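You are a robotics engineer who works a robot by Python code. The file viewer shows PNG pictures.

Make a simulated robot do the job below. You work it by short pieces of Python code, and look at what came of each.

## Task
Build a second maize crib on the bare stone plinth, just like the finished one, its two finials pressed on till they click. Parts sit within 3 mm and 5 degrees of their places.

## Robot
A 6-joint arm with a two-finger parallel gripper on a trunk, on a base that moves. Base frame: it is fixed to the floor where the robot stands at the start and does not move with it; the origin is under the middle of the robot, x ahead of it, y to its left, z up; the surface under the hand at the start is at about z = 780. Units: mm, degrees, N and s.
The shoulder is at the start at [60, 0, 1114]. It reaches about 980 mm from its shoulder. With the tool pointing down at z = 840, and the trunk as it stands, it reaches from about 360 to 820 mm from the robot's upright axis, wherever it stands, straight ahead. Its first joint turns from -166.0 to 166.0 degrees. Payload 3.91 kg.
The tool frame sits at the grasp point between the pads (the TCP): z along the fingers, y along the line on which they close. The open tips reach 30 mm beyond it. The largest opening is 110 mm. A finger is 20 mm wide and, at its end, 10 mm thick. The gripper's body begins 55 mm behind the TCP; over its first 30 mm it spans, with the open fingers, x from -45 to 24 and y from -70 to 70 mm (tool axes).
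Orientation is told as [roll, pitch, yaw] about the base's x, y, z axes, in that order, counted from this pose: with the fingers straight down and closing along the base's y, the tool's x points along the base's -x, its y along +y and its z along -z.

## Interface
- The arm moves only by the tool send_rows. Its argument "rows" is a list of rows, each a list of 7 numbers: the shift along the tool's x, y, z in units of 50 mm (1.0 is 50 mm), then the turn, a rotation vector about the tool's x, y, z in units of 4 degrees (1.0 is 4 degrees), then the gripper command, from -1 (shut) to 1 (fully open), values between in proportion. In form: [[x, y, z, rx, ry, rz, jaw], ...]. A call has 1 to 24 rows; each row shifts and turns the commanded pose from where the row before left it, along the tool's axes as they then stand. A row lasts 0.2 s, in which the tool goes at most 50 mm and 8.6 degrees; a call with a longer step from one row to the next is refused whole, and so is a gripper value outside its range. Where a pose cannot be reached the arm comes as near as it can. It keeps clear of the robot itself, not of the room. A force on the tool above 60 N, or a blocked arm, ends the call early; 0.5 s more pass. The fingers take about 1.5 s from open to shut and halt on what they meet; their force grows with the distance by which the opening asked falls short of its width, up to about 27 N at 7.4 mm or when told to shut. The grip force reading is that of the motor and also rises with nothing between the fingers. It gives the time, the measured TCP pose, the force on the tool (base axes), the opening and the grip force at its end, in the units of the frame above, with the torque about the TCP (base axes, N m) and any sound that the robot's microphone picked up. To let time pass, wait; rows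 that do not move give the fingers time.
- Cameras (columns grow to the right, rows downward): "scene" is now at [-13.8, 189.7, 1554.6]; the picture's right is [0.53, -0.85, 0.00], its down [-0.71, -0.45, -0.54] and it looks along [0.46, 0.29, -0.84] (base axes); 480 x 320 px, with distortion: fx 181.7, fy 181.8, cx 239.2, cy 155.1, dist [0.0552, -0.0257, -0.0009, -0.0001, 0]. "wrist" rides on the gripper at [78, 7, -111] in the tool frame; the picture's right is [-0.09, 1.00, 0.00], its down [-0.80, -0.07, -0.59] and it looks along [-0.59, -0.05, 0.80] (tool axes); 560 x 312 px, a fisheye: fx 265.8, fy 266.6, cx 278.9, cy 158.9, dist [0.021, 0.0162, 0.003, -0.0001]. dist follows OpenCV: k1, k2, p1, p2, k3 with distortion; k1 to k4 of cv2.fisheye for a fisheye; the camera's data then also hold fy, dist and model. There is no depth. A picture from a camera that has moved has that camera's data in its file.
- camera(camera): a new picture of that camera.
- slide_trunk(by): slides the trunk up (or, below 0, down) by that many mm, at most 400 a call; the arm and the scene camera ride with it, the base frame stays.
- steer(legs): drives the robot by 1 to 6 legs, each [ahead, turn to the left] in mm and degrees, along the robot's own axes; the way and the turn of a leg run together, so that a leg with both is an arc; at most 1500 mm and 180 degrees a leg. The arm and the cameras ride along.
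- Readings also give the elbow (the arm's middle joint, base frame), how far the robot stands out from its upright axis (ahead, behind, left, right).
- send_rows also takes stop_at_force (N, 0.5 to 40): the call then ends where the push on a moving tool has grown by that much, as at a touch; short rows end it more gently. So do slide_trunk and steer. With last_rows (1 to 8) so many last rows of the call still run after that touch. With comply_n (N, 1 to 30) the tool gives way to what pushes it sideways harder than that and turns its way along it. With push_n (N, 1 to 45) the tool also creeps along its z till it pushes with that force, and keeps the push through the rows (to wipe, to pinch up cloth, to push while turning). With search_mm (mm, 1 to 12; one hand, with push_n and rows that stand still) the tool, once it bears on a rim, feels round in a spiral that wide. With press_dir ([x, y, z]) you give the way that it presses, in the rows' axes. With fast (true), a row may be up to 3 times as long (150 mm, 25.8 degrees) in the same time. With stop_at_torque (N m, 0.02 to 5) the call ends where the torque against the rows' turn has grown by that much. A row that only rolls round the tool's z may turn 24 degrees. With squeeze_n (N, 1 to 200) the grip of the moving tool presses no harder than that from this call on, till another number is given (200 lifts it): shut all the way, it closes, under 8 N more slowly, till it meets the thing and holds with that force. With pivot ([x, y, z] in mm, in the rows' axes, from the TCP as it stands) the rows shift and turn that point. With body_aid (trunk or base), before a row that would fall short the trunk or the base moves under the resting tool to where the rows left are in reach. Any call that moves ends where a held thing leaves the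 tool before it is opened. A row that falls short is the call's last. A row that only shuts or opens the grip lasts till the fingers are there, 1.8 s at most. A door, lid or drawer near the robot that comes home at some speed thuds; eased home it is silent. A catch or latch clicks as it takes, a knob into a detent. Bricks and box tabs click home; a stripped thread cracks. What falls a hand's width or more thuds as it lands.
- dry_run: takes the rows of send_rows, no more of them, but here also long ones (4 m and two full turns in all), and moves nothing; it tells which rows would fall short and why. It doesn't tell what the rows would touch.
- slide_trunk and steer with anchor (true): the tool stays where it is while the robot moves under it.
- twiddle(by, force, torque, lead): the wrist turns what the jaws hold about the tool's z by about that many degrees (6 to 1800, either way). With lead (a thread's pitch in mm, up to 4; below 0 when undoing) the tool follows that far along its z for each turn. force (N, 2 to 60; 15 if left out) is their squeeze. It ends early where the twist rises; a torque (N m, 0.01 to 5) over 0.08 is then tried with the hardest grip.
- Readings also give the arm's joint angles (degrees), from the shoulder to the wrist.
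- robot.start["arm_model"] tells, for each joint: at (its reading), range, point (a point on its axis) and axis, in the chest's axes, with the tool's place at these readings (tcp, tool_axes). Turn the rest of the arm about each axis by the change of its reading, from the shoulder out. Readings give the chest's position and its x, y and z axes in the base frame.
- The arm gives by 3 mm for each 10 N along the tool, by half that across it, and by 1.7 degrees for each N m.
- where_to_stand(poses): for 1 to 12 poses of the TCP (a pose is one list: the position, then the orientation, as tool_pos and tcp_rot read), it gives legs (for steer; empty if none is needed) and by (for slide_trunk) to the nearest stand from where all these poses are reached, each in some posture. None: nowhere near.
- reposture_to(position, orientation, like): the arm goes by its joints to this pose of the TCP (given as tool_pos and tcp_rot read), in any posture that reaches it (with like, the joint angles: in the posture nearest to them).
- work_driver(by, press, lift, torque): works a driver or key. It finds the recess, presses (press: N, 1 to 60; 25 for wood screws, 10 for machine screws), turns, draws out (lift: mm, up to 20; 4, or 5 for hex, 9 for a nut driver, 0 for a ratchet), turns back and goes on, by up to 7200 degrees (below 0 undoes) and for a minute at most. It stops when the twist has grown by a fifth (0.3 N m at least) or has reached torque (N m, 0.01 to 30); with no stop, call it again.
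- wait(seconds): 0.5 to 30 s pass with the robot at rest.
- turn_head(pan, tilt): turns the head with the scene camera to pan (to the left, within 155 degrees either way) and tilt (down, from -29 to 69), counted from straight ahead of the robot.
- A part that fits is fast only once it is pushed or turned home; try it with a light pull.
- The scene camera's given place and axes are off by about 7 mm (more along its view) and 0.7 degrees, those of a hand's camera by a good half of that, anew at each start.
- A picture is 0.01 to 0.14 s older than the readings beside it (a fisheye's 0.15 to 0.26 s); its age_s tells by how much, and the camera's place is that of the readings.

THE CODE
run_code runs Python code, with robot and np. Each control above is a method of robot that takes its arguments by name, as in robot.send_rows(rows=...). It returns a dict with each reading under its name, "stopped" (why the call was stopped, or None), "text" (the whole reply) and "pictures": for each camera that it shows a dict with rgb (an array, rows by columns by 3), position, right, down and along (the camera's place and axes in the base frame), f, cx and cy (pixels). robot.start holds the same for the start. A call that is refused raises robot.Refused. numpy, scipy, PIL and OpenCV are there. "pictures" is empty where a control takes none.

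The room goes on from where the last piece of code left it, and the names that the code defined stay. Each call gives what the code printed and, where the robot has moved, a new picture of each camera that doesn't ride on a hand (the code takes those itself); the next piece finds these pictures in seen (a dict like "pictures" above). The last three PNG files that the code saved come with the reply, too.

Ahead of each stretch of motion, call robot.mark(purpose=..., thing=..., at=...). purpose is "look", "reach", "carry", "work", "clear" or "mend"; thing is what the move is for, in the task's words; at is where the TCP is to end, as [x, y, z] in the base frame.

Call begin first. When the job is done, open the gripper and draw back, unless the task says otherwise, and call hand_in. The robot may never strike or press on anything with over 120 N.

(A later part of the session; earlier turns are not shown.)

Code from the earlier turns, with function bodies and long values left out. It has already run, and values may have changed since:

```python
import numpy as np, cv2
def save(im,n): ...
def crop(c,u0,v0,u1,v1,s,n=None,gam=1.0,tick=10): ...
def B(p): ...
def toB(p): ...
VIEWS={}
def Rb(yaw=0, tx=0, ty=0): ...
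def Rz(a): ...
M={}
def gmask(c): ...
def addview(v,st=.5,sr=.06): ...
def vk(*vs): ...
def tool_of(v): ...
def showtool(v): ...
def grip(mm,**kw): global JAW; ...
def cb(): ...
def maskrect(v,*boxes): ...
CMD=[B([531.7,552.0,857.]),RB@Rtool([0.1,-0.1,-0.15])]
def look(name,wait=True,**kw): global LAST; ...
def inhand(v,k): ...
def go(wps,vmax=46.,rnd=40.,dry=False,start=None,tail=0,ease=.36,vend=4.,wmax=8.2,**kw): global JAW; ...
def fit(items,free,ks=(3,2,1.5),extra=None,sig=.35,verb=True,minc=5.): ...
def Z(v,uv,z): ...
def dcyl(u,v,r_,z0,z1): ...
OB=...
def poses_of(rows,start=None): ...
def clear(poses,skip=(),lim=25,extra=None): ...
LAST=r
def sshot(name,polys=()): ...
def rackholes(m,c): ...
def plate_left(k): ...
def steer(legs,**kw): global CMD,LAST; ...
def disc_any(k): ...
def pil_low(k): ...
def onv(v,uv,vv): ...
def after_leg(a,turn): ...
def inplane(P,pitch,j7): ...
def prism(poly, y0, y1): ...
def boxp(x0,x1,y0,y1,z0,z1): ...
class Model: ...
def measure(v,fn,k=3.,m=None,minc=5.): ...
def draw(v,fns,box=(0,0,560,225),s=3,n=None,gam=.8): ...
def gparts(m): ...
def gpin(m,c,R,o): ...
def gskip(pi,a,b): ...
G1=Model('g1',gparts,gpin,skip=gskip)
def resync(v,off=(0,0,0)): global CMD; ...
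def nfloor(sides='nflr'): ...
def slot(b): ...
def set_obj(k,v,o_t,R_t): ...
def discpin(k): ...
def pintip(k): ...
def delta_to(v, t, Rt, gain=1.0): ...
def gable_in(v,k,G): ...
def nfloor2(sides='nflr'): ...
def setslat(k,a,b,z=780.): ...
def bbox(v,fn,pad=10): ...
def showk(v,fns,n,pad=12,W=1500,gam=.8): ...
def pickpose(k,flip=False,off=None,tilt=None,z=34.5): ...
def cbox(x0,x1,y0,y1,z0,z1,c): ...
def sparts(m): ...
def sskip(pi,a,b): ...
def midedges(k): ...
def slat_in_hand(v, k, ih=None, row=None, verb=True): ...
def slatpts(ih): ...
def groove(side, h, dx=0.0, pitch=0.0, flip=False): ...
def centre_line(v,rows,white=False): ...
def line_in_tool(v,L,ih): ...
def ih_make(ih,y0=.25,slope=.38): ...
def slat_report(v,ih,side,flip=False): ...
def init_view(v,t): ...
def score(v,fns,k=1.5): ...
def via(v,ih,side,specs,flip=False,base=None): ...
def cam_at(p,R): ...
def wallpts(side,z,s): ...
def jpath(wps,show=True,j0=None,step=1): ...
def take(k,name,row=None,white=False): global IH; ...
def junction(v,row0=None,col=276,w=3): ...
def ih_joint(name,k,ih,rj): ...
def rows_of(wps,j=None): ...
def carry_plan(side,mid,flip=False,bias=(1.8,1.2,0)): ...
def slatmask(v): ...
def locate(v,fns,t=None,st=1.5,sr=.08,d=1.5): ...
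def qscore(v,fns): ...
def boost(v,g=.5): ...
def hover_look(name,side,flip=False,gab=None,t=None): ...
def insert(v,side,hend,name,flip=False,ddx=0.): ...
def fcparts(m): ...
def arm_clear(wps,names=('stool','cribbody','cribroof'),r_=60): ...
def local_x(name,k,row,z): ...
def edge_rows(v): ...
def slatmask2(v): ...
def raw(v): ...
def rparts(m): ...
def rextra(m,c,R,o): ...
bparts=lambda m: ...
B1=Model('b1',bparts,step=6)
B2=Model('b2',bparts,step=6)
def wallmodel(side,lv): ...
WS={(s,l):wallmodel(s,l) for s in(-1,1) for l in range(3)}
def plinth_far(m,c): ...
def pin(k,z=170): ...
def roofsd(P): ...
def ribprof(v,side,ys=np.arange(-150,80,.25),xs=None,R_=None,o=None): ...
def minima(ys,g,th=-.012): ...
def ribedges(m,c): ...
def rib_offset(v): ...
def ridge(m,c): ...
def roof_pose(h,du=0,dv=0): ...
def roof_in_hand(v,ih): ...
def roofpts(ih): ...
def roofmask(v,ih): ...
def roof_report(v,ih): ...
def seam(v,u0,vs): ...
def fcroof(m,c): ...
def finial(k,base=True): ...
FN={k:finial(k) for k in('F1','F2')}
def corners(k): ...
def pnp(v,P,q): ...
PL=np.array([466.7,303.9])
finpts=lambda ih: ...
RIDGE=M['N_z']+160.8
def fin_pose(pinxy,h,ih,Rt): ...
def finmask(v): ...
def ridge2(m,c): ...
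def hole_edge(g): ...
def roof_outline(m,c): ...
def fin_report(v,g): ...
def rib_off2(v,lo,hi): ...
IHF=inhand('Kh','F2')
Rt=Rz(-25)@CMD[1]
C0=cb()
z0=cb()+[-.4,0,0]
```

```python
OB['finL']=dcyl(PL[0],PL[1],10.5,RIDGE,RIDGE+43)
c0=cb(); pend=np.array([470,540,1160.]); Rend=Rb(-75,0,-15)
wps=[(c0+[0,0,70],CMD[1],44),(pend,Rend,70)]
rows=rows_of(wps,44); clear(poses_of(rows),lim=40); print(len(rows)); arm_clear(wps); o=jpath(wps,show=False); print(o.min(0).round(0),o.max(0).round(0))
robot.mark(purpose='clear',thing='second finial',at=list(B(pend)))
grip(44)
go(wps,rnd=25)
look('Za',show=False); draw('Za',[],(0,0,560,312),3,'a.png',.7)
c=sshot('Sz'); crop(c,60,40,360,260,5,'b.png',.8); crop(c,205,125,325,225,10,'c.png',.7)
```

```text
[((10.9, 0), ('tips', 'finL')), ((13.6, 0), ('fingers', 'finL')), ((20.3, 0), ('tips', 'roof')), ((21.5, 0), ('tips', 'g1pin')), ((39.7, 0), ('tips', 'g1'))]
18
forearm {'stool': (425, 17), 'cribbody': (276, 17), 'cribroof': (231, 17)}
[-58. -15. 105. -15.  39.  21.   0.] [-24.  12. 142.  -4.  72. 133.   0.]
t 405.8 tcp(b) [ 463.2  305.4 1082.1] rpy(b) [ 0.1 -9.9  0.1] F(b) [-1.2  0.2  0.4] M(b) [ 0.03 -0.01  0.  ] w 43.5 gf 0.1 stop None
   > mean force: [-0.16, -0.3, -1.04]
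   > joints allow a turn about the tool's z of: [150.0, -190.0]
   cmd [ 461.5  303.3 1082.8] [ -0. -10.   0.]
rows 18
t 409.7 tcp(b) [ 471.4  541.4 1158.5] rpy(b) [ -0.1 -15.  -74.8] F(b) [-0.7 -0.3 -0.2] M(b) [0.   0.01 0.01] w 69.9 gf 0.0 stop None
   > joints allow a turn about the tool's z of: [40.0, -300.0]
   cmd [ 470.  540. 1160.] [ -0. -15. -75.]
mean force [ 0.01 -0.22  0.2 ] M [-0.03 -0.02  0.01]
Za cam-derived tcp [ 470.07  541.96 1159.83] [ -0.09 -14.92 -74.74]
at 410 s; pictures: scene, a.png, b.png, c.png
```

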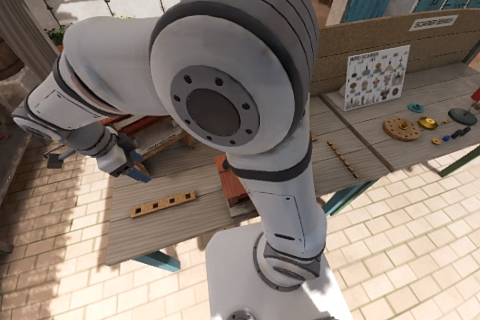

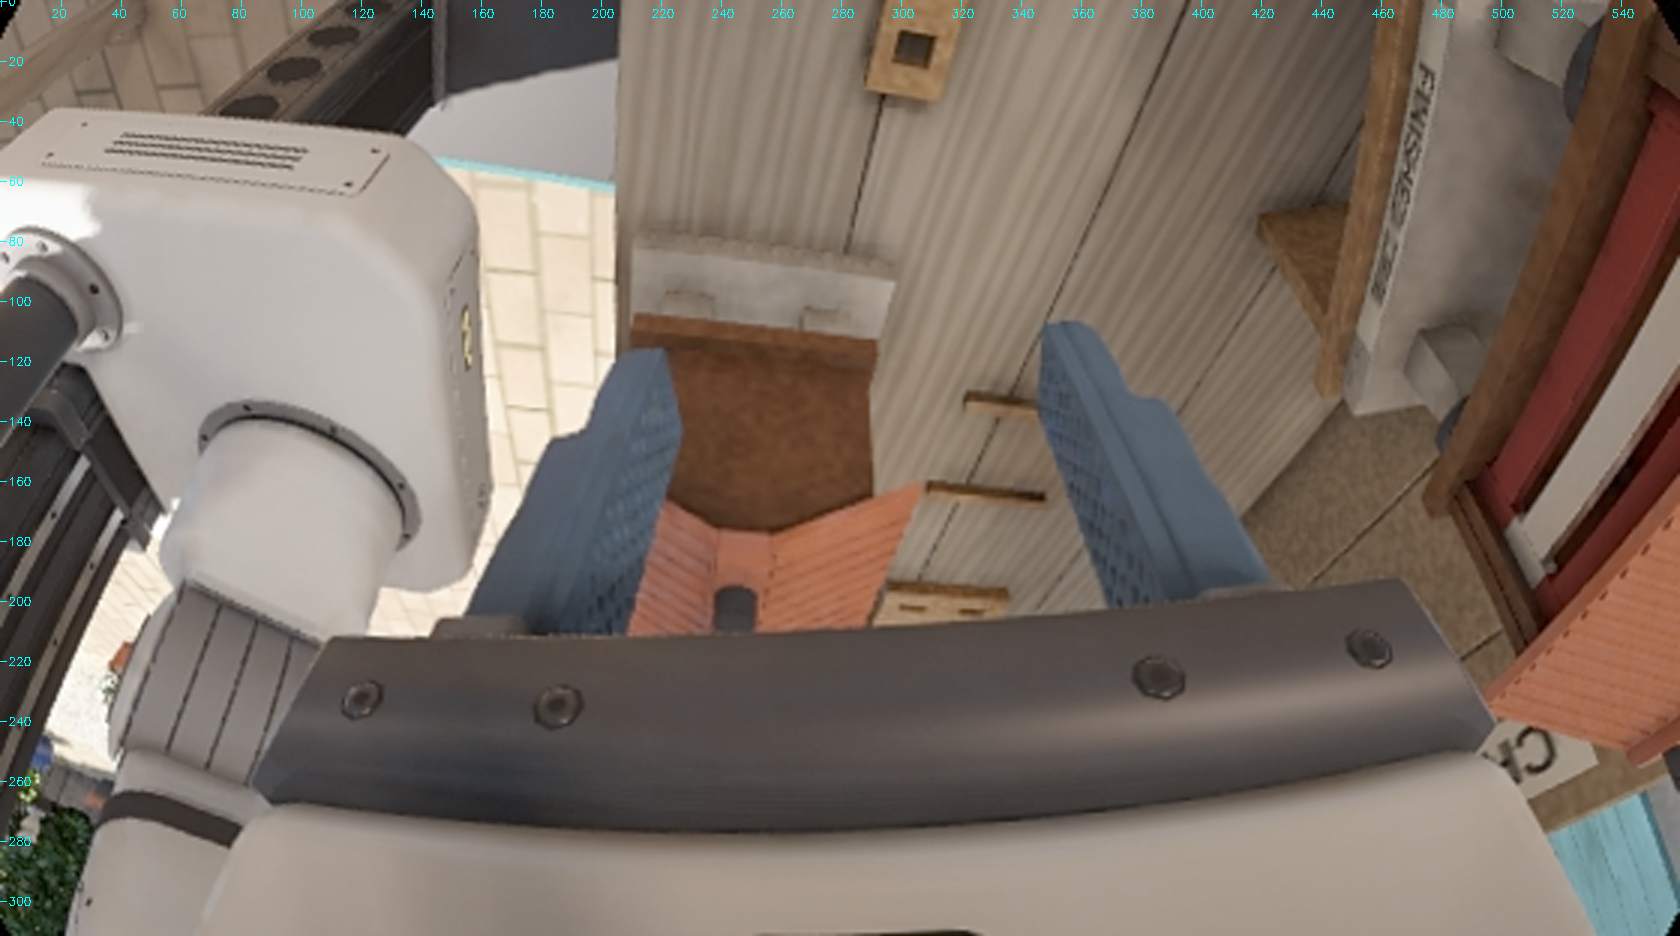

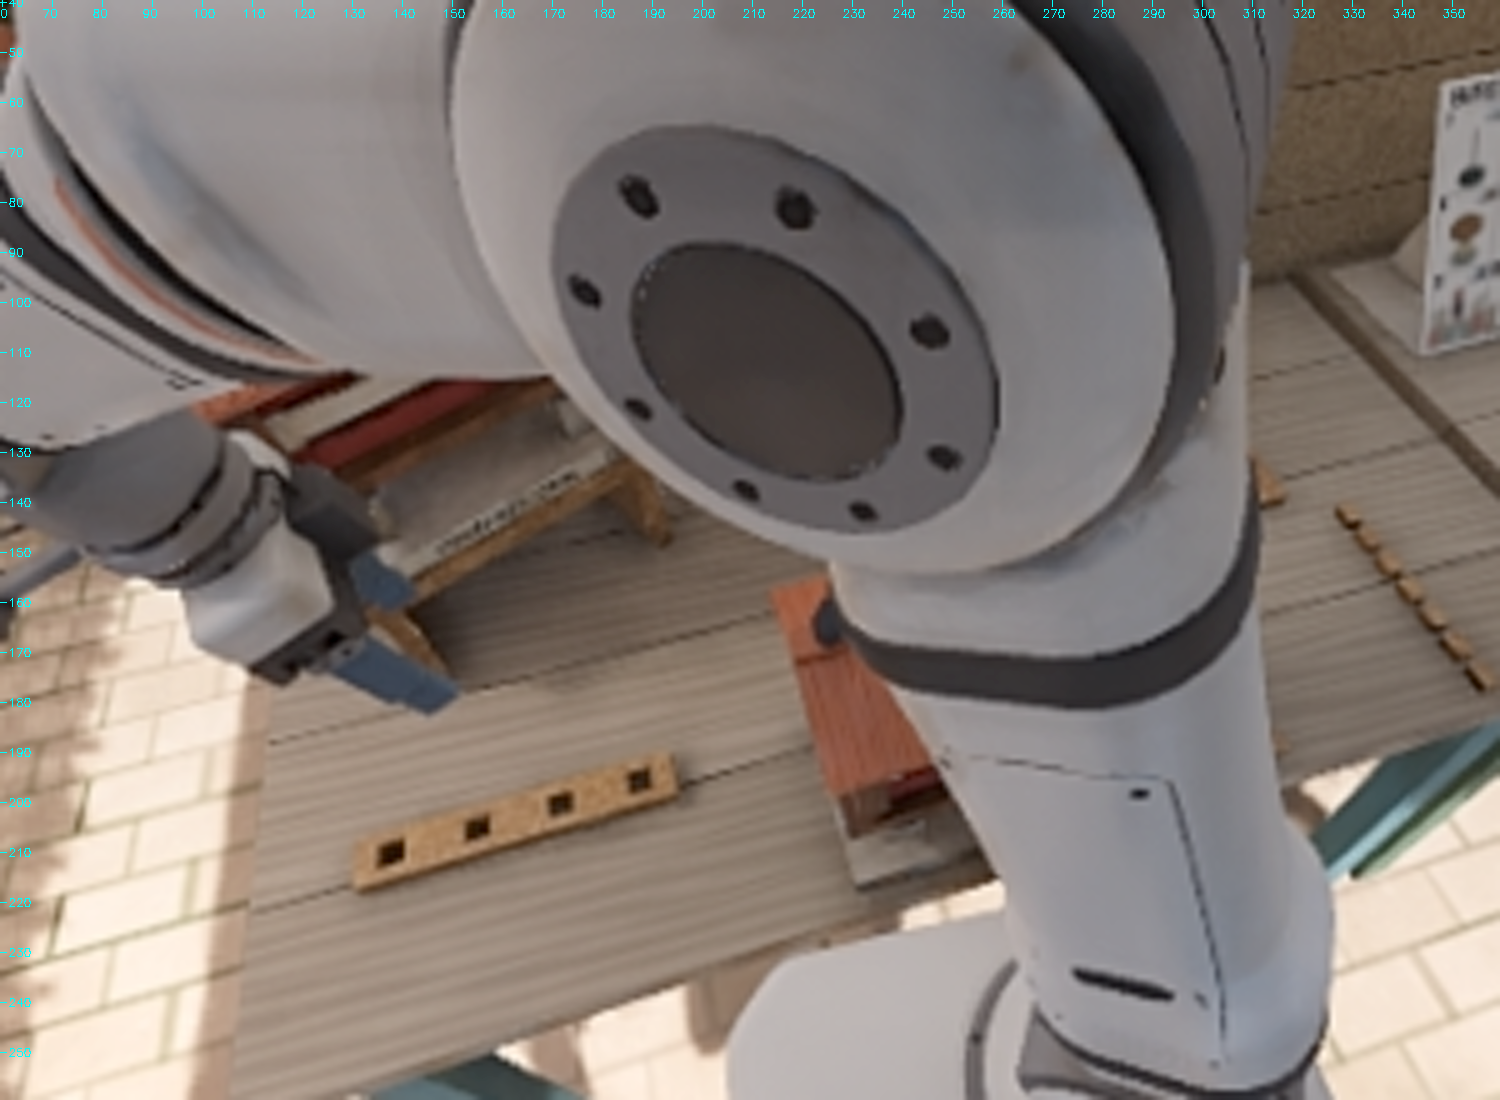

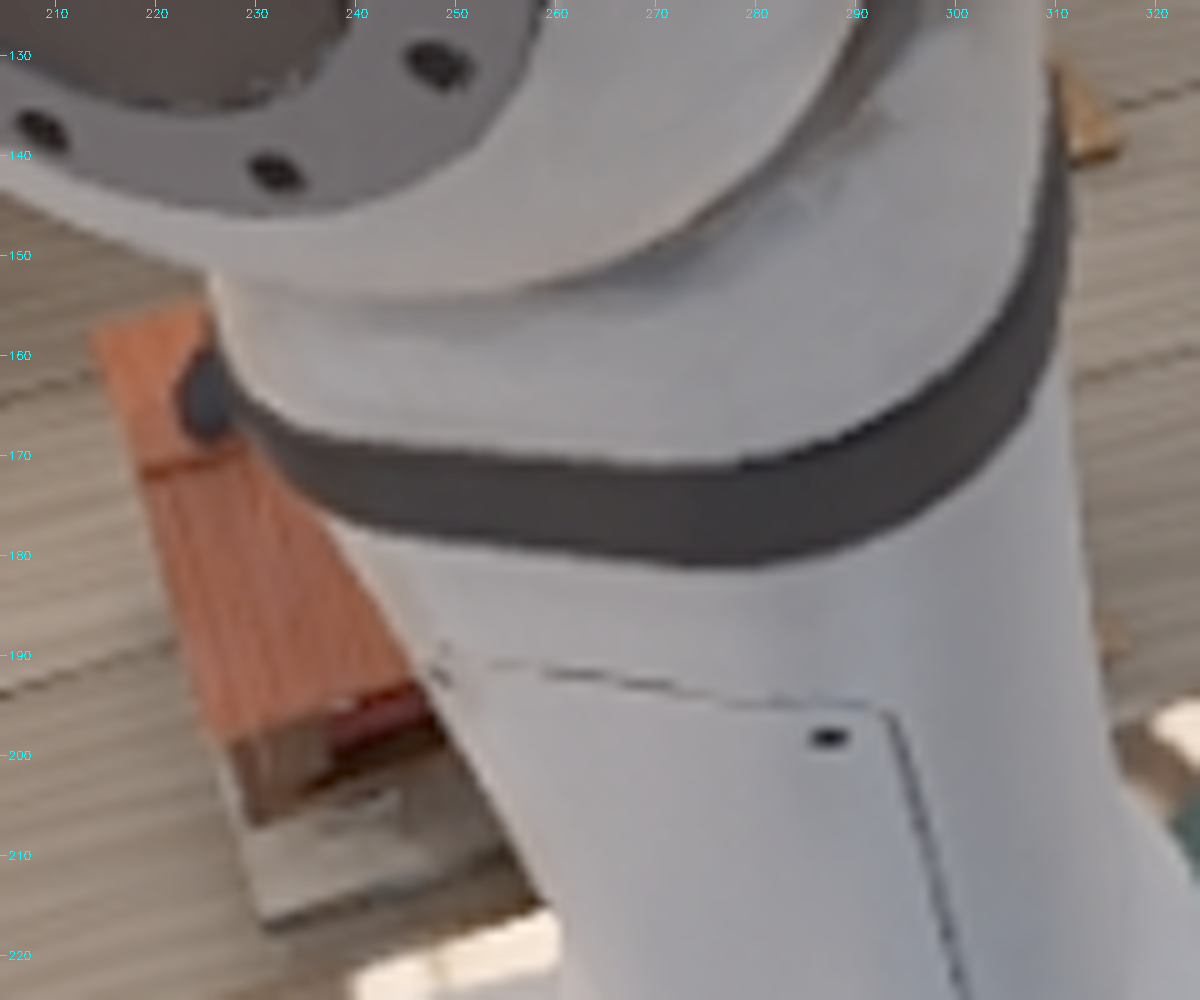

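```python
VIEWS['Za']['mask']=gmask(VIEWS['Za'])
M.update(PLm_u=M['pl_u'],PLm_v=M['pl_v'],PLm_z=780.,PLm_a=M['pl_a'],PLm_rx=0.,PLm_ry=0.,NF_u=M['N_u'],NF_v=M['N_v'],NF_z=M['N_z'],NF_a=M['N_a'],NF_rx=0.,NF_ry=0.)
RFo=Model('RF',rparts,step=6)
G1z=Model('g1',G1.parts,step=5,occ=(RFo,))
NFm=Model('NF',lambda m:[boxp(-m['fl_hu'],m['fl_hu'],-m['fl_hv'],m['fl_hv'],-16,0)],step=5,occ=(G1z,RFo,*WS.values()))
PLm=Model('PLm',lambda m:[boxp(-m['pl_hu'],m['pl_hu'],-m['pl_hv'],m['pl_hv'],0,m['pl_z']-780)],step=5,occ=(NFm,G1z,RFo,*WS.values()))
M.update(F2_u=PL[0],F2_v=PL[1],F2_z=RIDGE+1.6,F2_rx=0.,F2_ry=0.,F2_a=0.)
locate('Za',[PLm,NFm,G1z,RFo,B1,B2,rackholes],toB(LAST['tool_pos']))
ref=dict(M)
for k,mod in(('PLm',PLm),('NF',NFm),('g1',G1z),('RF',RFo),('F2',FN['F2'])):
    fit([('Za',mod)],[k+'_u',k+'_v'],ks=(2,1.5),minc=3,verb=False)
pc=np.array([M['PLm_u'],M['PLm_v']])
for k,y in(('NF',0),('g1',131.6),('RF',0),('F2',131.6)): print(k,'off its place on the plinth',(np.array([M[k+'_u'],M[k+'_v']])-pc-(Rz(M['pl_a'])@[0,y,0])[:2]).round(1))
print('plinth moved',(pc-[M['pl_u'],M['pl_v']]).round(1))
draw('Za',[PLm,NFm,G1z,RFo,FN['F2']],(195,65,325,215),7,'a.png',.7);
```

```text
{'Za': (270, 0.26)}
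score 168.0 raw [ 470.1  542.  1159.8]
Za tool [ 470.86  541.64 1158.77] [  0.05 -15.14 -74.76]
NF off its place on the plinth [-1.   1.1]
g1 off its place on the plinth [-1.   1.5]
RF off its place on the plinth [1. 0.]
F2 off its place on the plinth [-1.4  3.6]
plinth moved [ 0.1 -0.1]
at 410 s; pictures: a.png
```

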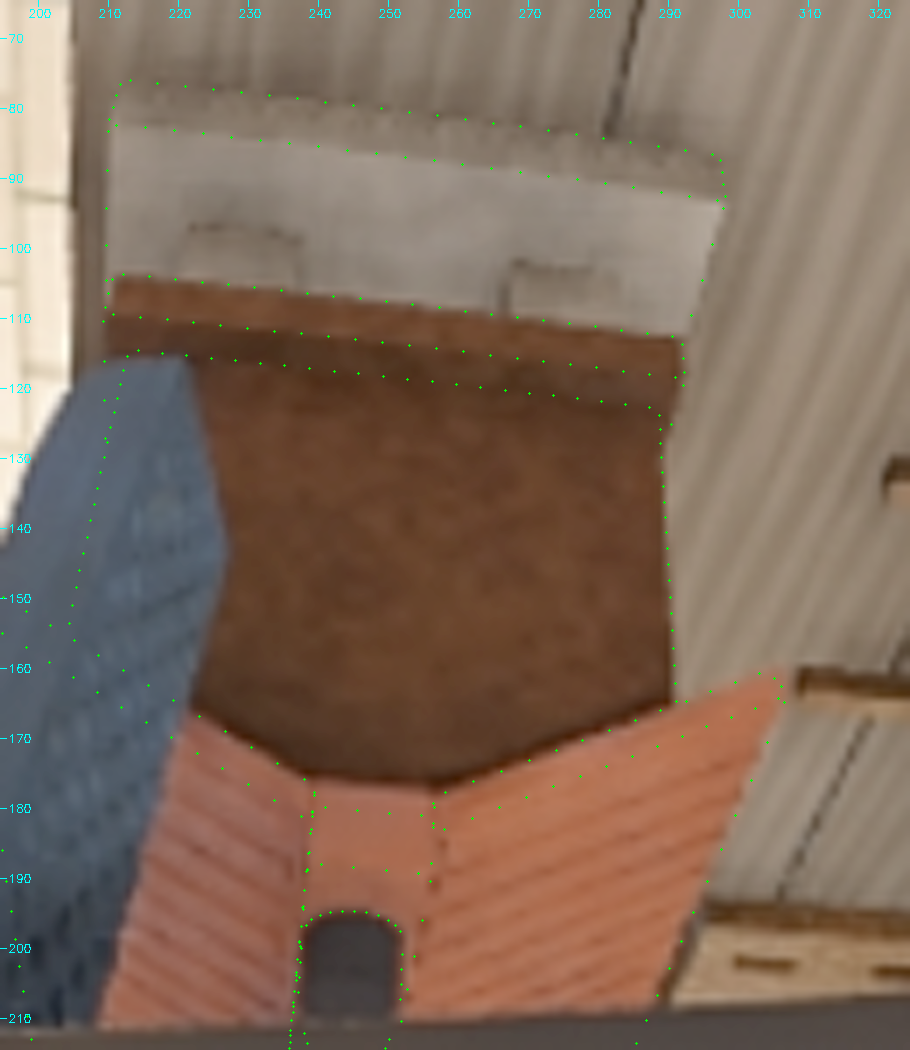

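Request:
hand_in()

```text
Handed in.
```

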